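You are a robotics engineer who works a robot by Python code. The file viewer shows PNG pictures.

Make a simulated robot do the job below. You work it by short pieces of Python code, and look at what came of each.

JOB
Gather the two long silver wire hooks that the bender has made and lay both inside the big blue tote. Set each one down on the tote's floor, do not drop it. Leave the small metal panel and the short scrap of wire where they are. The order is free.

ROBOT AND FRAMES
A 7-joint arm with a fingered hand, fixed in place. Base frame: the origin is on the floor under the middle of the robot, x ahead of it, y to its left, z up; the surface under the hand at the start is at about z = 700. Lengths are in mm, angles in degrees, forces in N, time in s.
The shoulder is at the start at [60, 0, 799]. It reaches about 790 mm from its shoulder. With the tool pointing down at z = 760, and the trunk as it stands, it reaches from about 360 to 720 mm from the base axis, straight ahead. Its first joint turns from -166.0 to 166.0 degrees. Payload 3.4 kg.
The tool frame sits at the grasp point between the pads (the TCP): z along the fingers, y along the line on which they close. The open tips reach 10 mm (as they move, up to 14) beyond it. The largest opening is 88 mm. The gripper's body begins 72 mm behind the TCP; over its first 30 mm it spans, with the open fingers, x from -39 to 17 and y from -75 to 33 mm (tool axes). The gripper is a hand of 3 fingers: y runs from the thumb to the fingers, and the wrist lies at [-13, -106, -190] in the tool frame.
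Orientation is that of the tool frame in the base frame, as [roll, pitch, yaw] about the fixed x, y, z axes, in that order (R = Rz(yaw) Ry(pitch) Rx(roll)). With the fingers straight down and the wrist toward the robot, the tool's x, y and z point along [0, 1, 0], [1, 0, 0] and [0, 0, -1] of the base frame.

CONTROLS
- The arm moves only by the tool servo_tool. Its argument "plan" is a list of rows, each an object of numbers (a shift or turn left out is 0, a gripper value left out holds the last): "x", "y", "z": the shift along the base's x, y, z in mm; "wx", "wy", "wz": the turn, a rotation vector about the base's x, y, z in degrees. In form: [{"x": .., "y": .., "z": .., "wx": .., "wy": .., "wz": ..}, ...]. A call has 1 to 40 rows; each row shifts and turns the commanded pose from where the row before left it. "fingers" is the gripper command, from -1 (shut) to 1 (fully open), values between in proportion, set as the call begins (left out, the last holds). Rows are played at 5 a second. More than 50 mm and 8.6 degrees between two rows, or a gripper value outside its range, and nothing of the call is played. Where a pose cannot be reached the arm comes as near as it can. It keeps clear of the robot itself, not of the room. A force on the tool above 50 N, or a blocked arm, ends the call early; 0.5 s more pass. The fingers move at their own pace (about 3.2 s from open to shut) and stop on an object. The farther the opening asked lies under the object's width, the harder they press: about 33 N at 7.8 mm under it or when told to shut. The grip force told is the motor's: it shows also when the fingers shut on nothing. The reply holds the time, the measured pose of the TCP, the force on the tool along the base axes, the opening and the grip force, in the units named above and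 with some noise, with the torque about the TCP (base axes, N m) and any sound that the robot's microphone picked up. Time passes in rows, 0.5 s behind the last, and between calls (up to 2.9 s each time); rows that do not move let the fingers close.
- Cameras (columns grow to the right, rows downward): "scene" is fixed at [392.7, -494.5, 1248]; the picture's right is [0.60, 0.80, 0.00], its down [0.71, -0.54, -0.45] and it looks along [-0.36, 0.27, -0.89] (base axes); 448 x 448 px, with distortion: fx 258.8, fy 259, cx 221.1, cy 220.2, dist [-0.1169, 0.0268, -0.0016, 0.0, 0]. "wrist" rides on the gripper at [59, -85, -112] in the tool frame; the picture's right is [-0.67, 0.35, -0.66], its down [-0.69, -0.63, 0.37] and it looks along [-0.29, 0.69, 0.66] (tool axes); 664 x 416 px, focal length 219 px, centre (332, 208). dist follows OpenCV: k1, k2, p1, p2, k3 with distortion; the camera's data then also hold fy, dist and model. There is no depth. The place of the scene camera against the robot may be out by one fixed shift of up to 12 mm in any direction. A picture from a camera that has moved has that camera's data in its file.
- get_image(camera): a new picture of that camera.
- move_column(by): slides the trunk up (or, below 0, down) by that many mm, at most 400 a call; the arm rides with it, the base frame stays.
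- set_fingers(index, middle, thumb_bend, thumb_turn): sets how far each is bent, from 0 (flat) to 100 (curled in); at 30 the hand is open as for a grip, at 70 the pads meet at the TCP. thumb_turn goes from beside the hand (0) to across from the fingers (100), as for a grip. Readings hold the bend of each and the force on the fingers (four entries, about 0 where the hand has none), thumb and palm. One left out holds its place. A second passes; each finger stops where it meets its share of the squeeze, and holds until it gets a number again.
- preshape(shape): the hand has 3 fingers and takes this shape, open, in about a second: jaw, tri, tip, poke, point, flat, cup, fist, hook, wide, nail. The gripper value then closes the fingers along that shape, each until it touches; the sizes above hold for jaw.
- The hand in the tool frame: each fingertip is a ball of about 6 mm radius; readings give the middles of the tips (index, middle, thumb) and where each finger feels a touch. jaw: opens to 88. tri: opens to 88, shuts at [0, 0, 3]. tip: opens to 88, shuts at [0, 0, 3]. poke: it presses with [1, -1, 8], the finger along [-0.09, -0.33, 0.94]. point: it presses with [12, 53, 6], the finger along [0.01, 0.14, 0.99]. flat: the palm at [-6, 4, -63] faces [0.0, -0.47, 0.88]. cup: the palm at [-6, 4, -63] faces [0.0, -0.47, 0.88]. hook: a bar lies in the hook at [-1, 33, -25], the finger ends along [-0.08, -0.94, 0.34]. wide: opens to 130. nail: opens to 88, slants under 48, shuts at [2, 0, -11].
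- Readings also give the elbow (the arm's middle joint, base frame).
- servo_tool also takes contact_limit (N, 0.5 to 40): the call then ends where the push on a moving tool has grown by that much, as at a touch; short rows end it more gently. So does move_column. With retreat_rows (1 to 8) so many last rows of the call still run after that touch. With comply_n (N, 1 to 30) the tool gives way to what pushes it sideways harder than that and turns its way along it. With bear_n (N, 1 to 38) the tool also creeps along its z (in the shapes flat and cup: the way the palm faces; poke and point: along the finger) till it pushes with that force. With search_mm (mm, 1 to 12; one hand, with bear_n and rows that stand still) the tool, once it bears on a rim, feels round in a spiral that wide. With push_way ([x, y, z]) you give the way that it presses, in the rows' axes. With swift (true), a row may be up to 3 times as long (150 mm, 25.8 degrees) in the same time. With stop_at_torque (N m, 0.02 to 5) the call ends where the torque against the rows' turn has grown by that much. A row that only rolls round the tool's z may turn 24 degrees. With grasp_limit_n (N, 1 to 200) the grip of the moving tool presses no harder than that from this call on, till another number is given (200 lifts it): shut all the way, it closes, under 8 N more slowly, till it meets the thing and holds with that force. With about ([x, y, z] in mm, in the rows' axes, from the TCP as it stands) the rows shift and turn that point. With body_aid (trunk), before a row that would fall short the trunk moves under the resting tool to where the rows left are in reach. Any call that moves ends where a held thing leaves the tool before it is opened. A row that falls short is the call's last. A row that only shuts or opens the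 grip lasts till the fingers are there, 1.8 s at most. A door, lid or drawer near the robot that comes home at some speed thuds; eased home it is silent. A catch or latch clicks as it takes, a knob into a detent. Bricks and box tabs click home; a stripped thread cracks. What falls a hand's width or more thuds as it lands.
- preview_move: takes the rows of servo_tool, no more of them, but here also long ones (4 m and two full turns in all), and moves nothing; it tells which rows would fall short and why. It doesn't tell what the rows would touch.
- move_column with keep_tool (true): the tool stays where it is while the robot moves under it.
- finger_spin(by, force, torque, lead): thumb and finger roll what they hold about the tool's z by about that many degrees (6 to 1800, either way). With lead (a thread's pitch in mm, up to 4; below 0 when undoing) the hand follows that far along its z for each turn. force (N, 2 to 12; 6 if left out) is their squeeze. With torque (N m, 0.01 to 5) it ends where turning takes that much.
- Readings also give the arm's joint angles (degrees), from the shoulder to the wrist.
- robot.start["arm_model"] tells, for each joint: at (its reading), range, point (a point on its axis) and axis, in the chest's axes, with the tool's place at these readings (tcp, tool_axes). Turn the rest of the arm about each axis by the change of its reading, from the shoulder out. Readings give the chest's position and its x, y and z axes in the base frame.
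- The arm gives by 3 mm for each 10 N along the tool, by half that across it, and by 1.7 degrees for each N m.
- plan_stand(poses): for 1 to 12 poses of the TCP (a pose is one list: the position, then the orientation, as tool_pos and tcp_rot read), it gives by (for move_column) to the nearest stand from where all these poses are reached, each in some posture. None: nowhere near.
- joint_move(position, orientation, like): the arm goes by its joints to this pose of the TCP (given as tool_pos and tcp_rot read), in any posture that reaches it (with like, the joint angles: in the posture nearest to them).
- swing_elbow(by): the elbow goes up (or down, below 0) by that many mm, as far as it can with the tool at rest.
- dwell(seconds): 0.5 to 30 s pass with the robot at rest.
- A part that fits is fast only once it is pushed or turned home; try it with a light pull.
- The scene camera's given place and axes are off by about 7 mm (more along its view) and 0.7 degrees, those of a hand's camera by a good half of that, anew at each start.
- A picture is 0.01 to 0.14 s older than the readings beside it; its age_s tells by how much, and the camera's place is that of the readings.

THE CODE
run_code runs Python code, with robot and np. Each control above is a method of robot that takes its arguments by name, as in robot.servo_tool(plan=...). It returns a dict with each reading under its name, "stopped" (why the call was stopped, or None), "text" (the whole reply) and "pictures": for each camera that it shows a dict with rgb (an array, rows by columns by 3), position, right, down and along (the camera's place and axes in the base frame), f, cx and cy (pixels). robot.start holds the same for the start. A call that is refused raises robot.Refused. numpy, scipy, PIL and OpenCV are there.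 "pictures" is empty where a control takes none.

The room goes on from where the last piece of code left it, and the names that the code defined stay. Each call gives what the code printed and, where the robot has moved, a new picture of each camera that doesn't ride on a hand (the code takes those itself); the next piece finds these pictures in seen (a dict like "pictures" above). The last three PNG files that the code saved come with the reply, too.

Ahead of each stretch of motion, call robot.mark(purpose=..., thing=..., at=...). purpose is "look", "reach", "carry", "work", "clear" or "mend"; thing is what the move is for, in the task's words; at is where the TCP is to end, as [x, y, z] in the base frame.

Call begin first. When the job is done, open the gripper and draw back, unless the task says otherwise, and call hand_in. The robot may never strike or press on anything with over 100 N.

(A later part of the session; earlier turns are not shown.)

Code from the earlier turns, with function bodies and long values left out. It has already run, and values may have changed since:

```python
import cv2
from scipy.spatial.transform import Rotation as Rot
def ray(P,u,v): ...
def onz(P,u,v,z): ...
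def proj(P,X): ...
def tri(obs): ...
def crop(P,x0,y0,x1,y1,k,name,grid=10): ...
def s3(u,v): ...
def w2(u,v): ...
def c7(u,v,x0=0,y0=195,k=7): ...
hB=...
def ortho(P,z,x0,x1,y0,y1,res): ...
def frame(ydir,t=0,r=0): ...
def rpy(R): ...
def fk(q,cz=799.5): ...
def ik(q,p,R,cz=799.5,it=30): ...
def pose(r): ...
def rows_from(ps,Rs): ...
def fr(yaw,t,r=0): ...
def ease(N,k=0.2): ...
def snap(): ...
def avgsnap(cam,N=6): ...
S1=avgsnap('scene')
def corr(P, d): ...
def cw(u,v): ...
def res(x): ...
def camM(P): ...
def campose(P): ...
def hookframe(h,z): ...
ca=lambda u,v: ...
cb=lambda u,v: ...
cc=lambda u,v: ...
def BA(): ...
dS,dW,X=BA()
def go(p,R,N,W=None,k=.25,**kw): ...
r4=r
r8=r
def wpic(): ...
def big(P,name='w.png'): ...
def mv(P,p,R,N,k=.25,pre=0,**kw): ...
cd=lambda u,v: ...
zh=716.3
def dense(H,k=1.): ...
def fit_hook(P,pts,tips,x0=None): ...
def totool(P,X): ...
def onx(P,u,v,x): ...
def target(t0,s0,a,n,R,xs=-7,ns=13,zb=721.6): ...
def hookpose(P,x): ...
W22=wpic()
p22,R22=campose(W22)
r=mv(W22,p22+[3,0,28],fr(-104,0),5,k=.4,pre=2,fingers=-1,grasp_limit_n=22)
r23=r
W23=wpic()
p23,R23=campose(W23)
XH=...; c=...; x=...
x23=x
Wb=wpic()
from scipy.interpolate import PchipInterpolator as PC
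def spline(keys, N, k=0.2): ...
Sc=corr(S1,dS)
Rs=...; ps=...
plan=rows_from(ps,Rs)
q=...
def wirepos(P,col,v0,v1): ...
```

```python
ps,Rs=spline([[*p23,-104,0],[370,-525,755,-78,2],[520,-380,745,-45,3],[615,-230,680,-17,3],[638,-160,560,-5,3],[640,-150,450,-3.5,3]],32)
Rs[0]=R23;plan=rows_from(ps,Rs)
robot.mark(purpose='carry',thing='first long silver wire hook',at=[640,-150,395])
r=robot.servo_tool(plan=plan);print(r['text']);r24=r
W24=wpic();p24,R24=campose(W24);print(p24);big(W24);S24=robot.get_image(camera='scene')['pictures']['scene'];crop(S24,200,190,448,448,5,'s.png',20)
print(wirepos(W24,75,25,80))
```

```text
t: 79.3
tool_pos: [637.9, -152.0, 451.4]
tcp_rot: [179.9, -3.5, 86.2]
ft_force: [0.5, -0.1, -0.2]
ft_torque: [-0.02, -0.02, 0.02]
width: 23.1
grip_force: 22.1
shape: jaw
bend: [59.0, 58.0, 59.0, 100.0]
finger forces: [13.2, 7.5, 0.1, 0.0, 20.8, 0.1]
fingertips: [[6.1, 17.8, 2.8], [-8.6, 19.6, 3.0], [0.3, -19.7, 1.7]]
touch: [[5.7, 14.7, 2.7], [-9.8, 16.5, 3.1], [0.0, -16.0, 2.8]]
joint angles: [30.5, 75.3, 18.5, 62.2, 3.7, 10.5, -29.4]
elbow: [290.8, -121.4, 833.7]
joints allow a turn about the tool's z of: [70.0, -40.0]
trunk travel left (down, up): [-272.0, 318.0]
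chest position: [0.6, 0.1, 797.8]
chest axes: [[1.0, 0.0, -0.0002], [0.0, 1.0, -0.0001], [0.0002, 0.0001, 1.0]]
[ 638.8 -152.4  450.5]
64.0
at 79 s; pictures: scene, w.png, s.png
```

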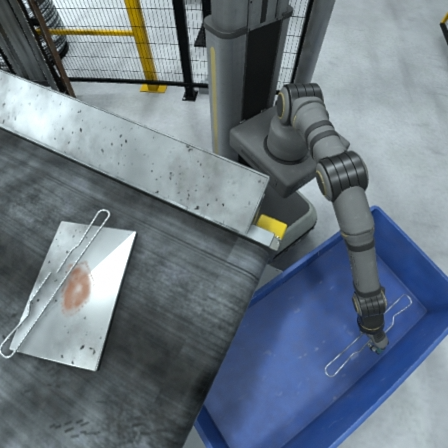

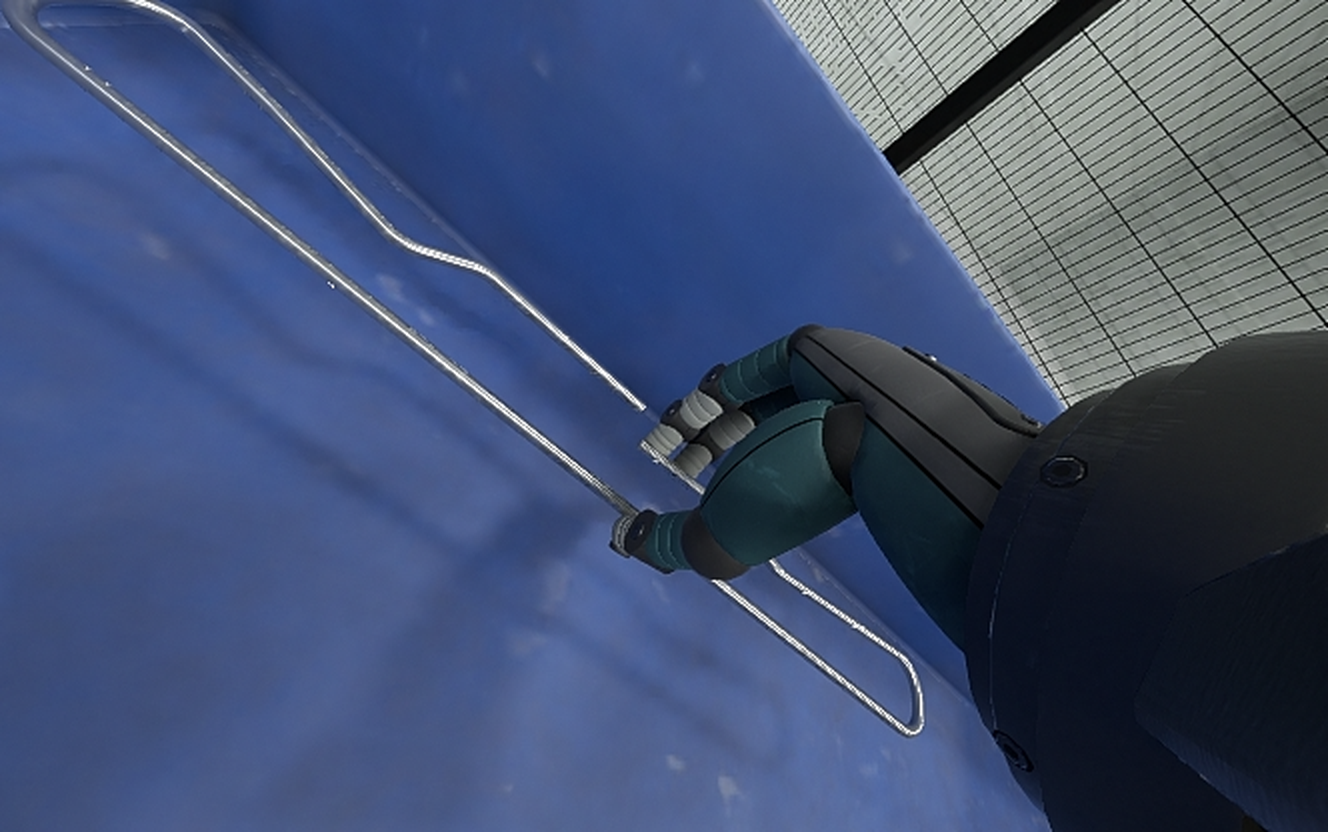

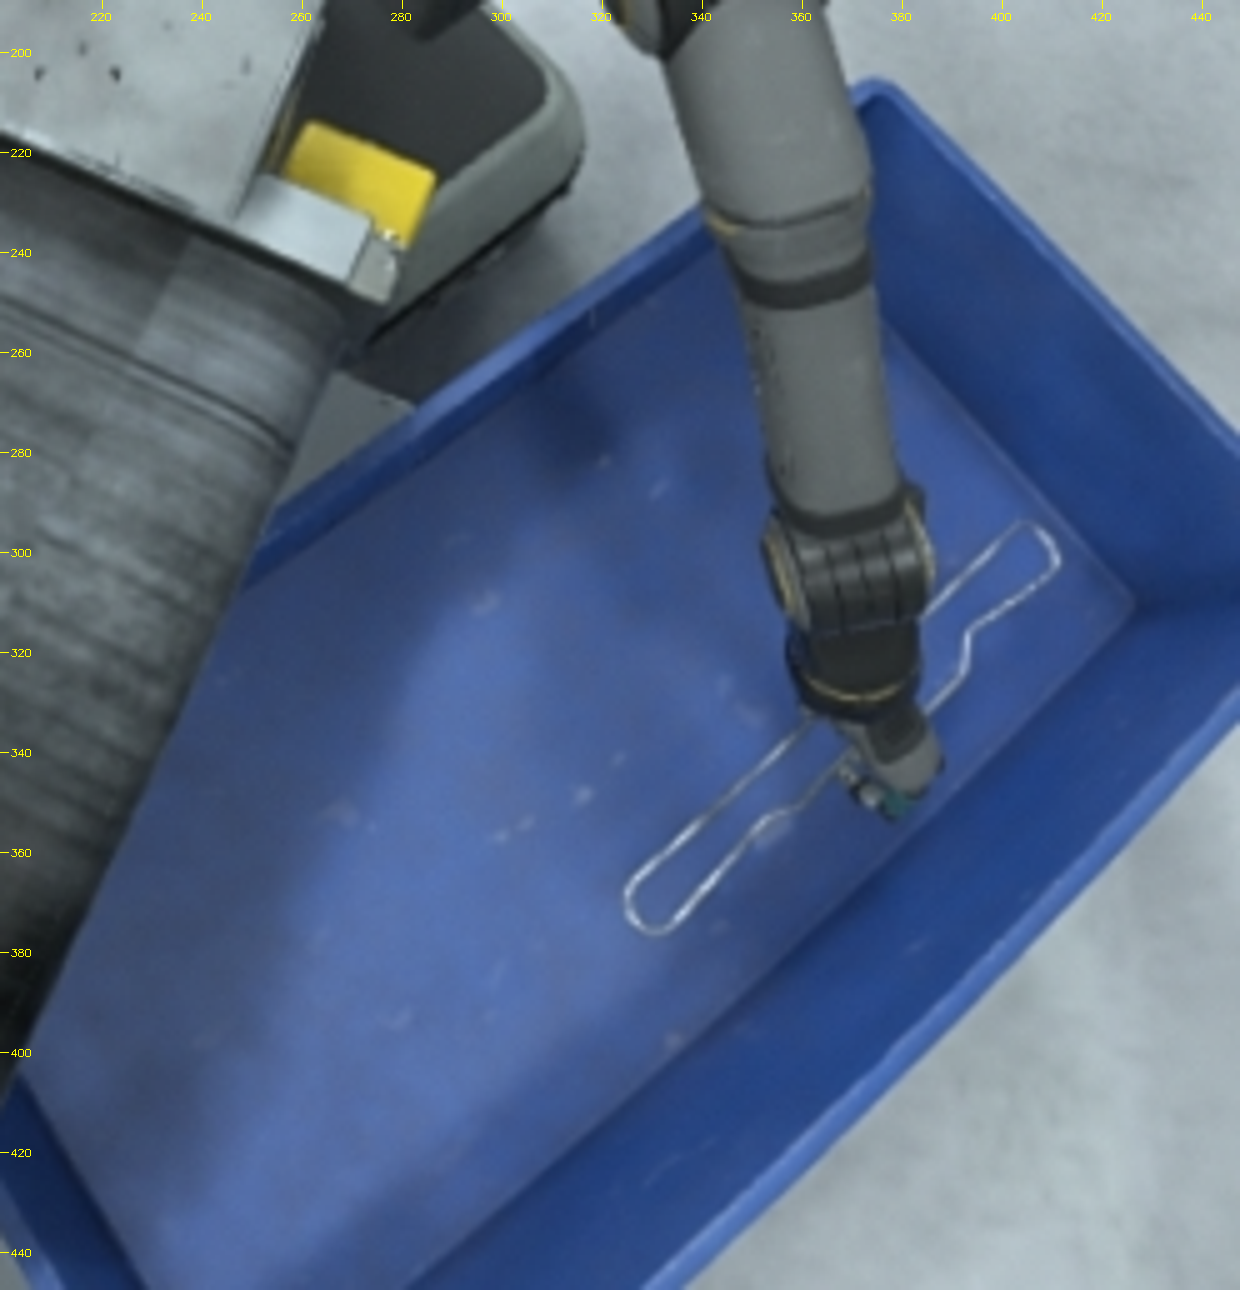

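```python
Wc=corr(W24,dW)
print(tri([(Sc,*s3(1281,932)),(Wc,*w2(214,20))]),tri([(Sc,316,348),(Wc,*w2(675,763))]),tri([(Sc,*s3(1063,1065)),(Wc,*w2(657,497))]))
print(proj(Wc,np.array([onz(Sc,316,348,z) for z in (370,385,400)]))*2,proj(Wc,np.array([onz(Sc,279,393,z) for z in (370,385,400)]))*2,proj(Wc,np.array([onz(Sc,*s3(1176,970),z) for z in (370,385,400)]))*2)
x,c,XH=fit_hook(W24,[(610,495),(500,407),(300,248),(150,128),(50,47),(190,28),(300,137),(405,242),(485,271),(570,345),(740,602),(820,666),(905,730),(919,710),(905,665),(850,622),(780,572),(685,479)],[(640,444),(643,408)],x0=x23)
print(x,c);print(XH[[0,8,17,18,-1]])
```

```text
(array([748.5, 114.7, 377.3]), [0.9, 0.9]) (array([ 584.3, -268.4,  355.6]), [1.1, 1.1]) (array([ 677.7, -191.1,  382.9]), [6.1, 6.1])
[[699.1 771.5]
 [725.5 788.1]
 [755.2 806.7]] [[905.2 833. ]
 [930.9 847.2]
 [959.1 862.8]] [[376.  280. ]
 [390.2 277.8]
 [406.  275.4]]
[ 11.2 -14.    2.    0.2  -4.4  -0.8] 11.811208319660958
[[ 652.8 -141.6  449.1]
 [ 623.4 -318.7  452.2]
 [ 642.9   49.6  446. ]
 [ 649.5   52.   446. ]
 [ 665.3 -134.5  448.9]]
at 79 s; pictures: none, as the robot has not moved
```

```python
plan=[dict(z=-5,wx=-.15)]*9+[dict(z=-3),dict(z=-2)]+[dict(z=-1.3)]*16
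r=robot.servo_tool(plan=plan,contact_limit=3);print(r['text'])
W25=wpic();p25,R25=campose(W25);print(p25);big(W25)
```

```text
t: 83.7
tool_pos: [640.1, -152.7, 395.9]
tcp_rot: [179.8, -2.0, 86.8]
ft_force: [-0.7, -1.1, -0.2]
ft_torque: [0.0, -0.03, -0.02]
width: 22.7
grip_force: 22.2
shape: jaw
bend: [60.0, 58.0, 58.0, 100.0]
finger forces: [12.9, 9.9, 0.1, 0.0, 21.9, 0.0]
fingertips: [[6.1, 17.8, 2.8], [-8.6, 19.6, 3.0], [-1.0, -20.0, 2.1]]
touch: [[6.0, 15.1, 3.0], [-9.2, 16.3, 3.7], [-0.6, -17.0, 1.8]]
joint angles: [28.6, 87.0, 18.6, 51.1, 2.4, 9.5, -31.3]
elbow: [295.5, -116.8, 778.7]
joints allow a turn about the tool's z of: [60.0, -20.0]
trunk travel left (down, up): [-272.0, 318.0]
chest position: [0.5, 0.1, 797.8]
chest axes: [[1.0, 0.0, -0.0001], [0.0, 1.0, -0.0001], [0.0001, 0.0001, 1.0]]
stopped in row 20: the force on the tool changed by as much as was asked; the commanded pose now lies on the row's line, as far along as the tool got
[ 639.6 -152.9  393.1]
at 84 s; pictures: scene, w.png
```

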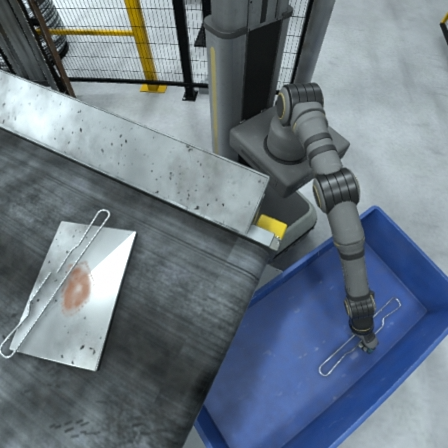

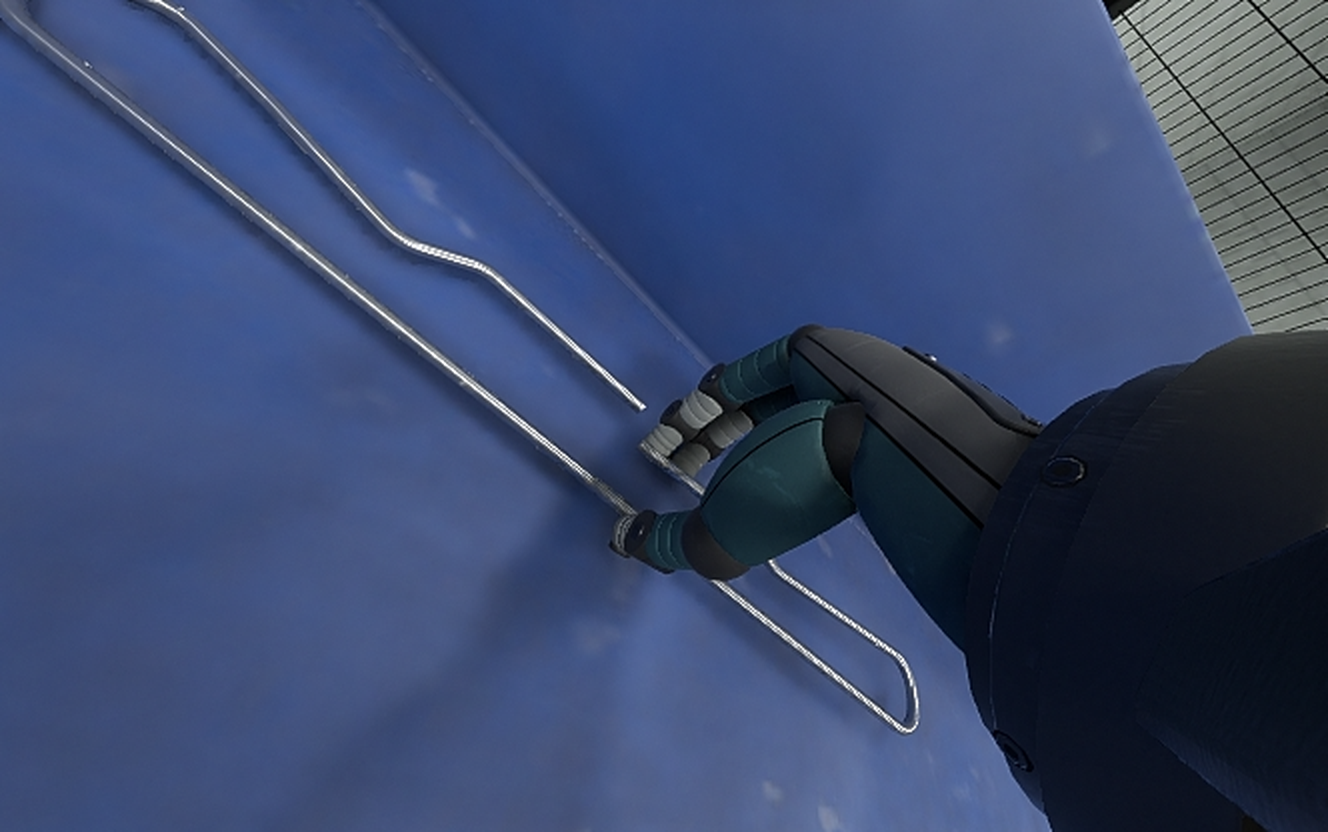

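```python
r25=r
HB,aB,nB=hookframe(hB,716.3);print(HB['tip0'],np.degrees(np.arctan2(nB[1],nB[0])))
t0B=np.array([62.2,-713.8,716.3]);s0B=t0B-26*nB
def segd(p,q,a,b):
    A=np.linspace(p,q,40);B=np.linspace(a,b,80);return np.linalg.norm(A[:,None]-B[None],axis=2).min()
g0=np.array([190,-223,800.]);g1=g0+600*np.array([-.887,-.462,0]);g2=np.array([241,-321,720.])
def clear(q,cz=799.5):
    P=fk(q,cz)[2];return round(min(segd(P[i],P[j],*s_) for i,j in((1,3),(3,5)) for s_ in((g0,g1),(g0,g2))))
for xs,t in ((-12,33),(-12,36),(-20,33),(-30,33),(-30,30)):
    RB=fr(-152.3,t);gB=target(t0B,s0B,aB,nB,RB,xs,13)
    ps,Rs=spline([[*p25,-3.3,2],[638,-157,470,-4,2],[615,-215,670,-17,4],[500,-400,775,-50,12],[290,-590,785,-105,24],[110,-680,762,-146,t-1],[*(gB+[0,0,32]),-152.3,t]],33,.15)
    for cz in (799.5,860):
        q=np.array(r25['joint angles']);cl=[]
        for p_,R_ in zip(ps+[gB],Rs+[RB]):
            q,e=ik(q,p_,R_,cz);cl.append(clear(q,cz))
        print(xs,t,cz,q,round(e,1),fk(q,cz)[2][3],min(cl),cl[-1])
    Rs[0]=R25;print(robot.preview_move(plan=rows_from(ps+[gB-[0,0,3]],Rs+[RB]))['text'].split('\n')[0])
print('earlier',clear(r8['joint angles']),clear(r4['joint angles']))
```

```text
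[  59.6 -714.3  716.3] -152.47489854708343
-12 33 799.5 [ 68.8  66.8 -45.6  41.6  18.4  38.4  78.7] 0.0 [ 128.1 -240.6  880.5] 80 80
-12 33 860 [ 66.4  73.3 -50.   44.6  25.8  32.2  78.3] 0.0 [ 138.9 -244.8  913.8] 111 111
every row is in reach
-12 36 799.5 [ 66.9  65.  -45.9  47.2  20.   33.   78.5] 0.0 [ 134.8 -235.8  888.3] 86 86
-12 36 860 [ 64.9  72.  -49.9  49.4  27.9  27.2  77.4] 0.0 [ 145.1 -241.4  919.6] 115 115
every row is in reach
-20 33 799.5 [ 67.   64.2 -45.4  47.2  18.3  35.8  77.4] 0.0 [ 133.9 -234.9  891.4] 90 90
-20 33 860 [ 64.9  71.  -49.4  49.8  25.9  29.8  76.6] 0.0 [ 144.8 -240.5  923.7] 119 119
every row is in reach
-30 33 799.5 [ 65.3  61.4 -45.2  53.1  18.1  33.1  76.1] 0.0 [ 139.  -228.2  903.3] 99 99
-30 33 860 [ 63.4  68.4 -48.6  55.4  25.9  27.1  74.8] 0.0 [ 150.  -235.4  934.9] 128 128
every row is in reach
-30 30 799.5 [ 66.9  63.  -45.   48.2  16.7  38.1  76.1] 0.0 [ 134.  -232.9  896.4] 94 94
-30 30 860 [ 64.6  69.7 -48.9  51.1  24.   31.9  75.4] 0.0 [ 145.4 -238.7  929.5] 125 125
every row is in reach
earlier 107 113
at 84 s; pictures: scene
```

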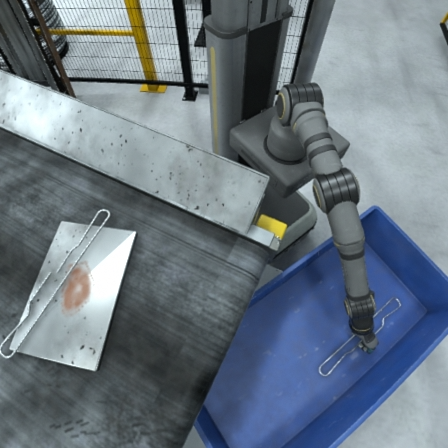

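```python
robot.mark(purpose='clear',thing='first long silver wire hook',at=[640,-153,448])
r=robot.servo_tool(plan=[dict(z=0)],fingers=0.0);print(r['text'])
assert r['width']>38
r=robot.move_column(by=55);print(r['text'])
W26=wpic();p26,R26=campose(W26);print(p26);big(W26,'a.png')
RB=fr(-152.3,33);gB=target(t0B,s0B,aB,nB,RB,-14,13)
ps,Rs=spline([[*p26,-3.3,2],[636,-162,520,-5,2],[612,-220,675,-18,4],[500,-400,775,-50,12],[290,-590,785,-105,24],[110,-678,762,-146,32],[*(gB+[0,0,30]),-152.3,33]],30,.15)
Rs[0]=R26;plan=rows_from(ps,Rs);pv=robot.preview_move(plan=plan+[dict(z=-33)]);print(pv['text'])
assert 'every row is in reach' in pv['text'] and max(r['finger forces'])<.4
robot.mark(purpose='reach',thing='second long silver wire hook',at=[float(v) for v in gB])
r=robot.servo_tool(plan=plan);print(r['text'])
if not r['stopped']: r=robot.preshape(shape='nail')
r27=r;W27=wpic();p27,R27=campose(W27);print(p27,gB);crop(W27,250,180,410,340,7,'b.png')
```

```text
t: 85.3
tool_pos: [639.2, -151.5, 393.5]
tcp_rot: [179.8, -2.2, 86.7]
ft_force: [0.4, 0.1, 1.5]
mean force: [-0.09, 0.09, 0.62]
ft_torque: [-0.03, -0.07, -0.01]
width: 47.5
grip_force: 0.0
shape: jaw
bend: [50.0, 45.0, 50.0, 100.0]
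finger forces: [0.0, 1.5, 0.0, 0.0, 0.1, 0.1]
fingertips: [[5.4, 27.5, 3.0], [-10.6, 34.7, 2.9], [-0.5, -29.4, 2.4]]
touch: [-, [-13.5, 34.6, 10.1], -]
joint angles: [28.8, 86.8, 18.7, 51.5, 2.3, 9.2, -31.4]
elbow: [297.4, -116.5, 782.4]
joints allow a turn about the tool's z of: [60.0, -20.0]
trunk travel left (down, up): [-272.0, 318.0]
chest position: [0.4, 0.1, 797.9]
chest axes: [[1.0, 0.0, 0.0], [0.0, 1.0, -0.0002], [0.0, 0.0002, 1.0]]
t: 86.7
tool_pos: [640.0, -151.6, 448.2]
tcp_rot: [179.9, -2.2, 86.7]
ft_force: [0.2, 0.0, 0.1]
ft_torque: [0.0, 0.03, -0.04]
width: 44.4
grip_force: 0.1
shape: jaw
bend: [50.0, 50.0, 50.0, 100.0]
finger forces: [0.0, 0.0, 0.1, 0.0, 0.1, 0.0]
fingertips: [[5.4, 27.5, 3.0], [-11.0, 28.3, 3.3], [-0.5, -29.4, 2.4]]
joint angles: [28.1, 86.8, 17.4, 51.3, 7.1, 9.3, -34.9]
elbow: [296.0, -113.8, 835.5]
trunk travel left (down, up): [-327.0, 263.0]
chest position: [-0.3, -1.2, 854.7]
chest axes: [[1.0, 0.0, -0.0001], [0.0, 1.0, -0.0001], [0.0001, 0.0001, 1.0]]
[ 640.  -152.3  447.3]
every row is in reach
fingertips at the last pose, as now bent (base frame): [[46.0, -719.0, 711.0], [40.0, -707.0, 703.0], [95.0, -688.0, 709.0]]
t: 93.3
tool_pos: [69.6, -699.7, 743.9]
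tcp_rot: [-179.5, -32.8, -63.0]
ft_force: [0.3, -0.4, -0.1]
ft_torque: [0.02, 0.03, 0.02]
width: 44.4
grip_force: 0.0
shape: jaw
bend: [50.0, 50.0, 50.0, 100.0]
finger forces: [0.1, 0.0, 0.1, 0.0, 0.0, 0.0]
fingertips: [[5.4, 27.5, 3.0], [-11.0, 28.3, 3.3], [-0.5, -29.4, 2.4]]
joint angles: [66.4, 69.3, -50.4, 44.2, 25.1, 36.4, 77.0]
elbow: [137.6, -240.9, 926.2]
joints allow a turn about the tool's z of: [10.0, -110.0]
trunk travel left (down, up): [-327.0, 263.0]
chest position: [-0.7, -0.6, 853.9]
chest axes: [[1.0, 0.0, 0.0008], [0.0, 1.0, 0.0006], [-0.0008, -0.0006, 1.0]]
[  71.3 -699.5  744.9] [  69.1 -700.6  712.6]
at 95 s; pictures: scene, a.png, b.png
```

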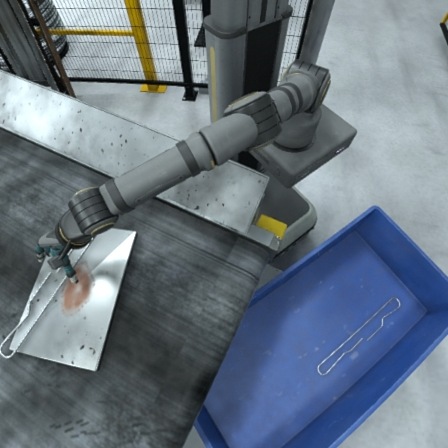

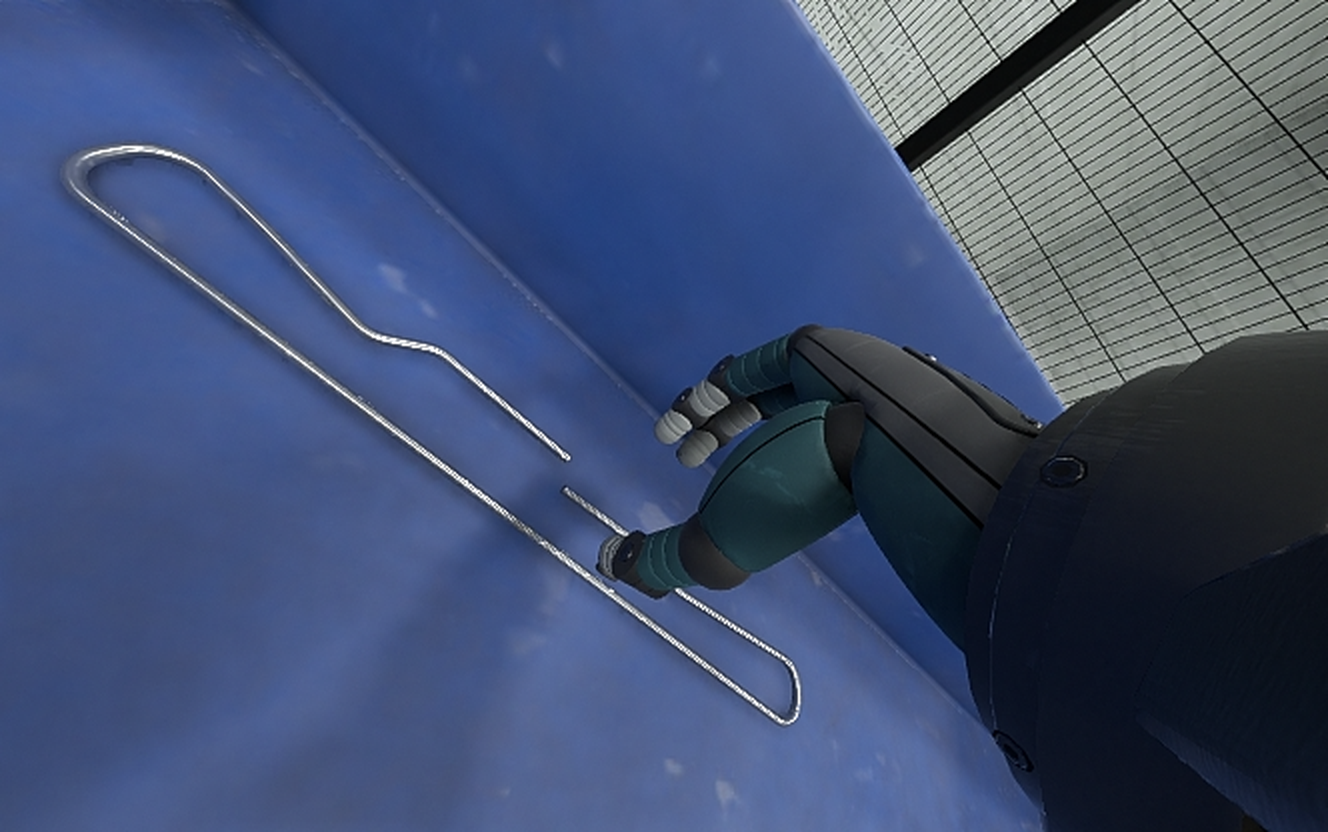

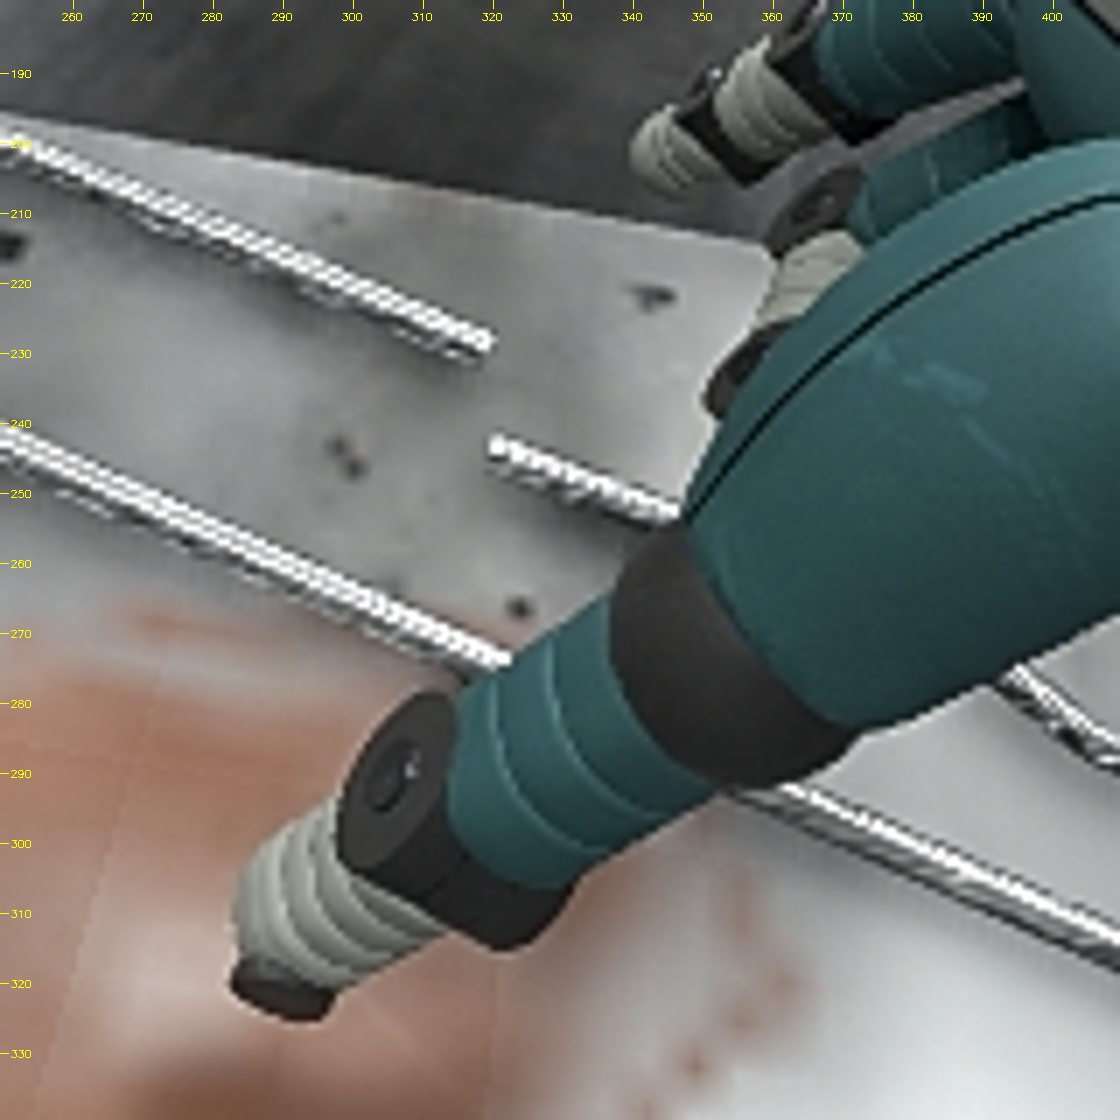

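```python
Wc=corr(W27,dW)
s0=onz(Wc,*cd(1100,942),zh);s1=onz(Wc,*cd(20,452),zh);a=(s1-s0)/np.linalg.norm(s1-s0);n=np.array([a[1],-a[0],0]);yaw=np.degrees(np.arctan2(n[1],n[0]))
t0=onz(Wc,*cd(488,448),zh);print(yaw,t0,(t0-s0)@n)
RB=fr(yaw,31);gB=target(t0,s0,a,n,RB,-9,13,721);print(gB)
q,e=ik(r27['joint angles'],gB,RB,854);print(q,e,clear(q,854))
assert e<.5 and clear(q,854)>90
r=mv(W27,gB+[0,0,14],RB,7,fingers=-0.06);print(r['width'],r['fingertips'],r['elbow'])
Wa=wpic();pc,Rc=campose(Wa);d=gB-pc;print(d)
assert r['width']<44 and np.linalg.norm(d[:2])<5
plan=[dict(x=d[0]*.4,y=d[1]*.4,z=-3.5),dict(x=d[0]*.3,y=d[1]*.3,z=-4.5),dict(z=-3),dict(z=-2)]+[dict(z=-1.)]*10
r=robot.servo_tool(plan=plan,contact_limit=2.5);print(r['text'])
Wa=wpic();print(campose(Wa)[0]);crop(Wa,250,180,410,340,7,'a.png')
if r['stopped'] and campose(Wa)[0][2]<713.5 and r['finger forces'][1]<.4:
    r=robot.servo_tool(plan=[dict(z=0)]*4,fingers=-1,grasp_limit_n=5,bear_n=3,push_way=[0,0,-1]);print(r['text'])
    W28=wpic();p28,R28=campose(W28);print(p28);crop(W28,250,180,410,340,7,'b.png');
```

```text
-152.405677919429 [  60.7 -714.5  716.3] 26.373335214934638
[  70.1 -705.3  711.8]
[ 68.9  75.2 -50.6  37.7  24.8  37.7  79.2] 0.004758530824224922 99
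41.3 [[-0.1, 27.3, -10.0], [-6.8, -2.7, -39.4], [0.1, -26.4, -10.7]] [123.8, -249.6, 904.3]
[  2.1   1.3 -12.1]
t: 100.7
tool_pos: [68.2, -706.4, 711.4]
tcp_rot: [179.9, -31.1, -62.5]
ft_force: [0.6, 0.2, 0.5]
ft_torque: [0.01, 0.0, -0.01]
width: 41.3
grip_force: 0.0
shape: nail
bend: [59.0, 93.0, 38.0, 100.0]
finger forces: [0.1, 0.0, 0.0, 0.0, 0.4, 0.1]
fingertips: [[-0.1, 27.3, -10.0], [-6.8, -2.7, -39.4], [1.8, -28.0, -11.2]]
touch: [-, -, [-2.3, -23.3, -3.9]]
joint angles: [69.0, 75.4, -50.8, 37.3, 24.4, 37.8, 79.7]
elbow: [124.6, -249.7, 898.4]
joints allow a turn about the tool's z of: [0.0, -100.0]
trunk travel left (down, up): [-327.0, 263.0]
chest position: [-0.6, -0.6, 853.8]
chest axes: [[1.0, 0.0, 0.0007], [0.0, 1.0, 0.0006], [-0.0007, -0.0006, 1.0]]
stopped in row 7: the force on the tool changed by as much as was asked; the commanded pose now lies on the row's line, as far along as the tool got
[  70.1 -704.7  712.4]
t: 102.8
tool_pos: [68.3, -706.0, 711.3]
tcp_rot: [179.7, -31.2, -62.4]
ft_force: [1.0, 1.1, 3.3]
mean force: [1.01, 0.69, 3.55]
ft_torque: [0.02, 0.0, 0.02]
width: 26.0
grip_force: 5.1
shape: nail
bend: [70.0, 99.0, 50.0, 100.0]
finger forces: [6.3, 0.0, 0.0, 0.0, 7.5, 0.0]
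fingertips: [[1.4, 17.9, -9.8], [-7.3, -2.4, -48.1], [1.7, -20.5, -10.9]]
touch: [[-1.0, 14.6, -7.2], -, [-0.6, -17.3, -6.4]]
joint angles: [68.8, 75.3, -50.7, 37.8, 24.4, 37.4, 79.6]
elbow: [125.6, -247.6, 902.3]
joints allow a turn about the tool's z of: [0.0, -100.0]
trunk travel left (down, up): [-327.0, 263.0]
chest position: [-0.6, -0.2, 853.9]
chest axes: [[1.0, 0.0, 0.0007], [0.0, 1.0, 0.0001], [-0.0007, -0.0001, 1.0]]
[  71.1 -703.5  710.7]
at 103 s; pictures: scene, a.png, b.png
```

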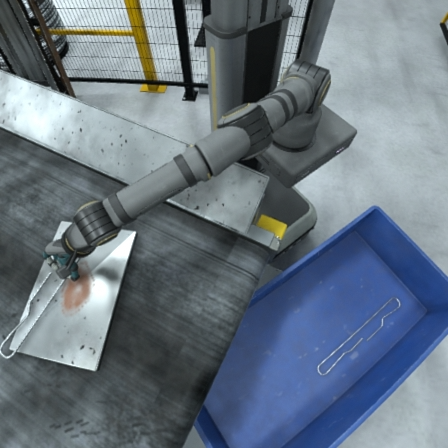

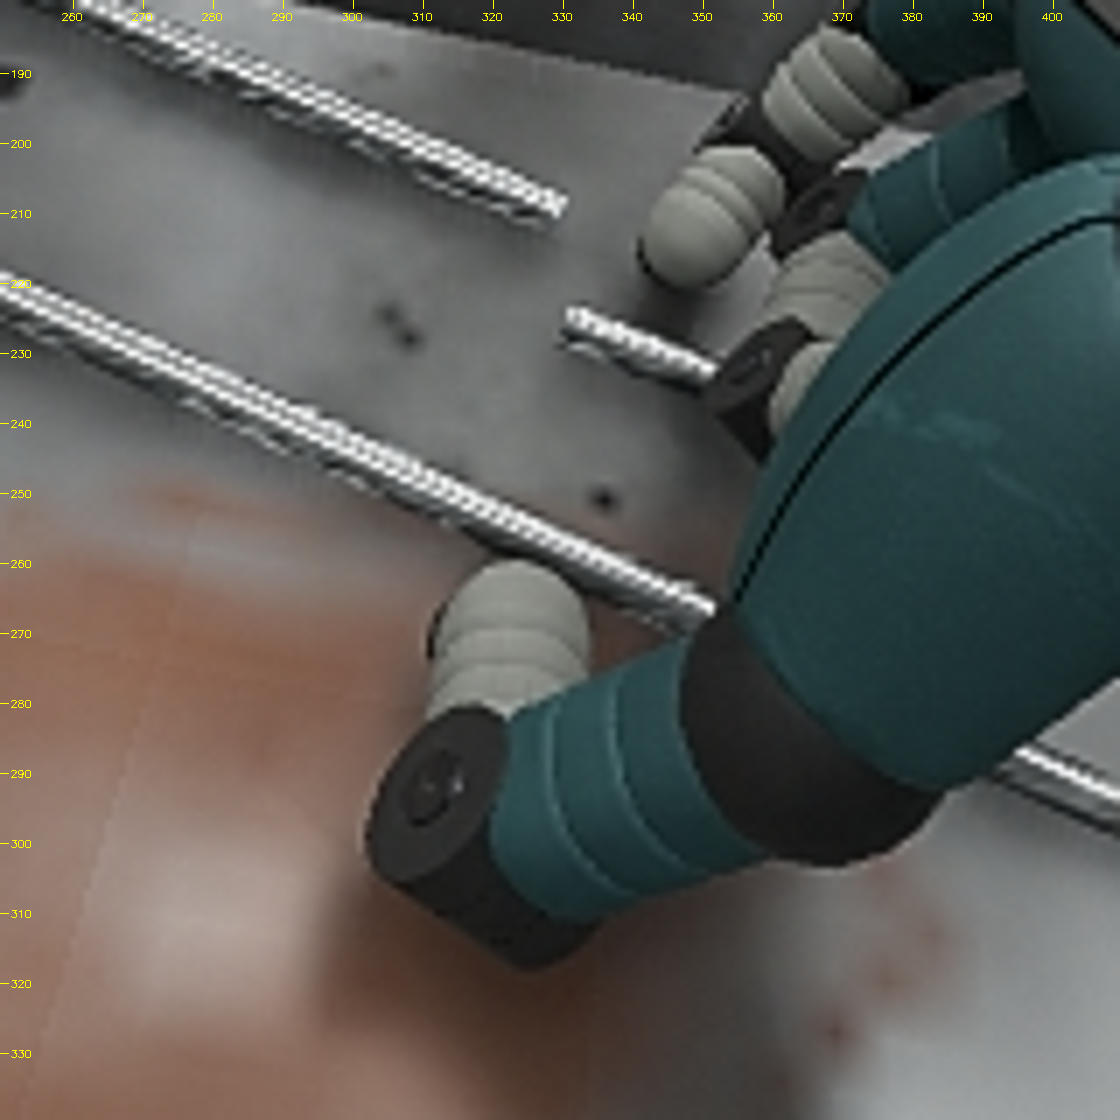

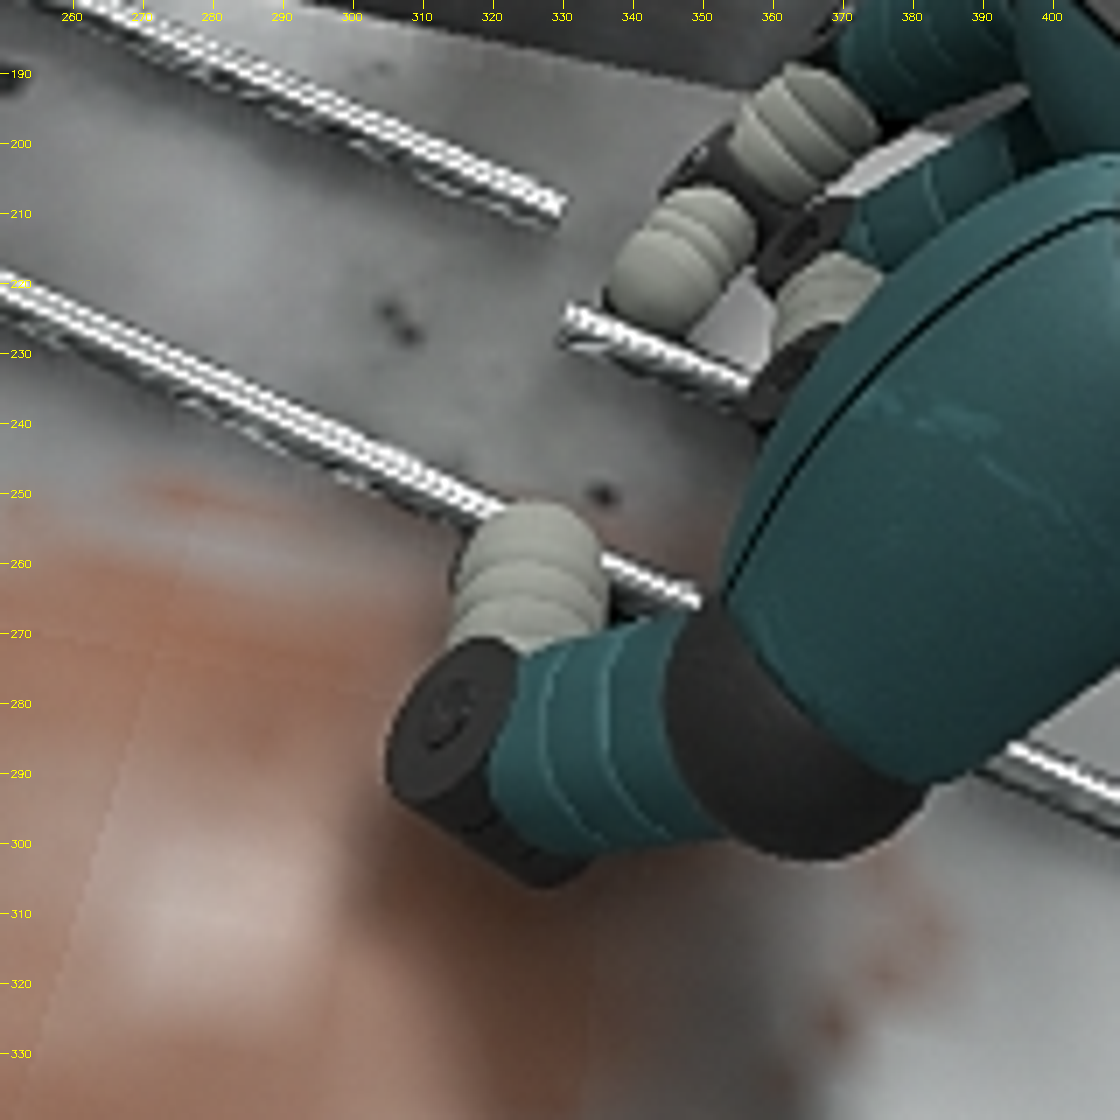

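```python
pin=np.array([-1,-1,-5]);P0=p28+R28.apply(pin);P1=np.array([222,-597,717.5]);print(P0)
turn=-104-yaw;u=ease(17,.25)
zz=np.interp(u,[0,.1,.85,1],[P0[2]+6,P0[2]+10,P0[2]+8,P1[2]])
Rs=[Rot.from_euler('z',turn*x,degrees=True)*R28 for x in u]
ps=[np.r_[(P0+(P1-P0)*x)[:2],z]-R.apply(pin) for x,z,R in zip(u,zz,Rs)]
ps=[p28,p28+[0,0,.5],p28+[0,0,3]]+ps;Rs=[R28]*3+Rs
robot.mark(purpose='carry',thing='second long silver wire hook',at=[float(ps[-1][0]),float(ps[-1][1]),709.])
plan=rows_from(ps,Rs);pv=robot.preview_move(plan=plan);print(pv['text'])
assert 'every row is in reach' in pv['text']
r=robot.servo_tool(plan=plan,fingers=-1,grasp_limit_n=12);print(r['text'])
W29=wpic();p29,R29=campose(W29);print(p29);big(W29)
```

```text
[  70.4 -700.   714.4]
every row is in reach
fingertips at the last pose, as now bent (base frame): [[214.0, -618.0, 722.0], [193.0, -592.0, 751.0], [223.0, -580.0, 723.0]]
t: 107.2
tool_pos: [223.8, -601.2, 714.7]
tcp_rot: [179.7, -30.8, -14.0]
ft_force: [-0.1, 0.2, -1.3]
ft_torque: [0.01, 0.01, 0.02]
width: 24.7
grip_force: 11.7
shape: nail
bend: [70.0, 100.0, 50.0, 100.0]
finger forces: [9.9, 0.0, 0.1, 0.0, 9.9, 0.0]
fingertips: [[2.0, 18.5, -9.8], [-7.3, -2.3, -49.9], [1.7, -20.5, -10.9]]
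touch: [[-1.7, 14.8, -4.9], -, [-2.7, -17.6, -4.9]]
joint angles: [84.3, 43.6, 6.4, 81.3, 23.4, 10.0, 11.7]
elbow: [87.4, -204.2, 1019.1]
joints allow a turn about the tool's z of: [60.0, -90.0]
trunk travel left (down, up): [-327.0, 263.0]
chest position: [-0.6, -0.6, 853.9]
chest axes: [[1.0, 0.0, 0.0007], [0.0, 1.0, 0.0005], [-0.0007, -0.0005, 1.0]]
[ 224.6 -598.5  714. ]
at 107 s; pictures: scene, w.png
```

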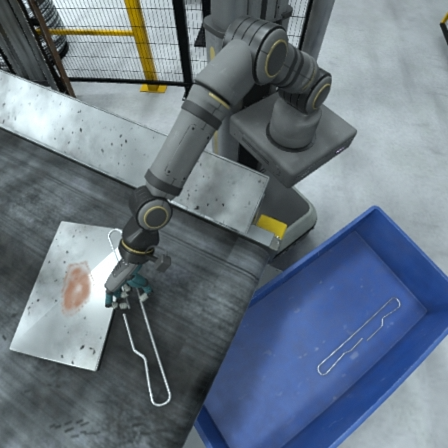

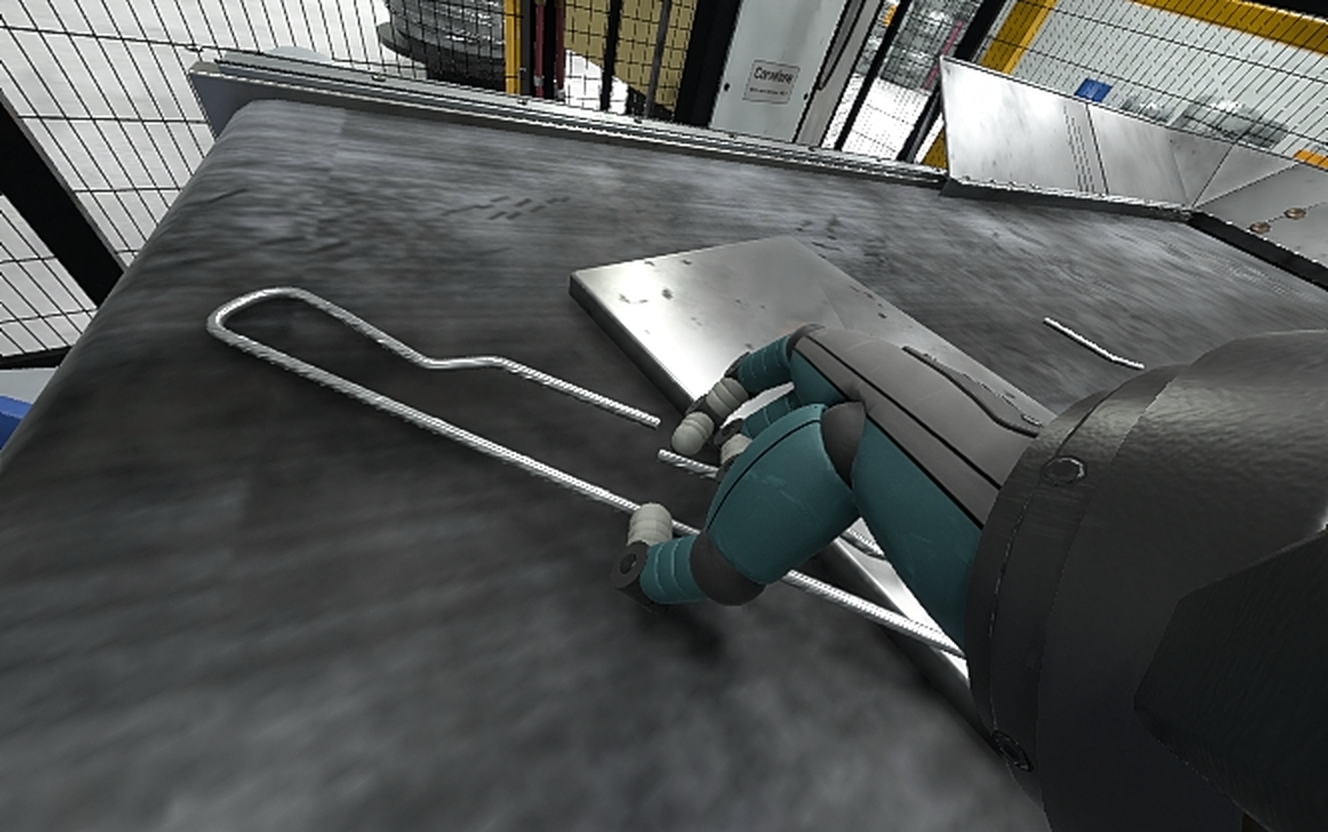

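```python
r=robot.servo_tool(plan=[dict(z=-2),dict(z=-1.5)]+[dict(z=-1)]*4,contact_limit=2);print(r['text'])
Wa=wpic();pc,Rc=campose(Wa);print(pc)
u=ease(7,.3);RA=fr(-105,-1);tgt=np.array([217,-596,738.])
ps=[pc]*4+[pc+(tgt-pc)*np.array([x,x,min(1,1.3*x**.7)]) for x in u]
w=(RA*Rc.inv()).as_rotvec();Rs=[Rc]*4+[Rot.from_rotvec(w*x)*Rc for x in u]
robot.mark(purpose='reach',thing='second long silver wire hook',at=[215,-596,714])
r=robot.servo_tool(plan=rows_from(ps,Rs),fingers=-0.05);print(r['text'])
if not r['stopped']:
    r=robot.preshape(shape='jaw')
W30=wpic();p30,R30=campose(W30);print(p30);big(W30)
```

```text
t: 108.7
tool_pos: [221.4, -601.4, 709.5]
tcp_rot: [179.7, -30.8, -14.0]
ft_force: [-0.4, -0.8, -1.1]
ft_torque: [0.02, -0.02, -0.02]
width: 24.7
grip_force: 12.6
shape: nail
bend: [70.0, 100.0, 50.0, 100.0]
finger forces: [10.4, 0.1, 0.1, 0.0, 10.4, 0.0]
fingertips: [[2.0, 18.5, -9.8], [-7.3, -2.3, -49.9], [1.7, -20.5, -10.9]]
touch: [[-1.8, 15.1, -6.2], -, [-2.1, -17.1, -5.1]]
joint angles: [84.8, 44.2, 7.0, 81.2, 23.4, 9.5, 11.3]
elbow: [84.4, -202.8, 1018.0]
joints allow a turn about the tool's z of: [60.0, -90.0]
trunk travel left (down, up): [-327.0, 263.0]
chest position: [-0.6, -0.5, 853.8]
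chest axes: [[1.0, 0.0, 0.0007], [0.0, 1.0, 0.0005], [-0.0007, -0.0005, 1.0]]
stopped in row 5: the force on the tool changed by as much as was asked; the commanded pose now lies on the row's line, as far along as the tool got
[ 222.5 -599.9  710.4]
t: 112.3
tool_pos: [216.6, -597.9, 738.2]
tcp_rot: [-179.8, 0.7, -14.9]
ft_force: [-0.8, -0.2, -0.8]
ft_torque: [-0.03, 0.01, 0.01]
width: 41.8
grip_force: 0.1
shape: nail
bend: [58.0, 93.0, 38.0, 100.0]
finger forces: [0.0, 0.0, 0.0, 0.1, 0.0, 0.1]
fingertips: [[-0.4, 27.4, -9.8], [-6.4, -2.9, -38.3], [0.1, -28.4, -10.4]]
joint angles: [53.7, 52.2, -31.4, 61.1, 3.7, 40.4, 35.0]
elbow: [179.1, -193.8, 991.0]
joints allow a turn about the tool's z of: [30.0, -80.0]
trunk travel left (down, up): [-327.0, 263.0]
chest position: [-0.5, -0.5, 853.9]
chest axes: [[1.0, 0.0, 0.0005], [0.0, 1.0, 0.0004], [-0.0005, -0.0004, 1.0]]
[ 218.8 -595.3  737.9]
at 114 s; pictures: scene, w.png
```

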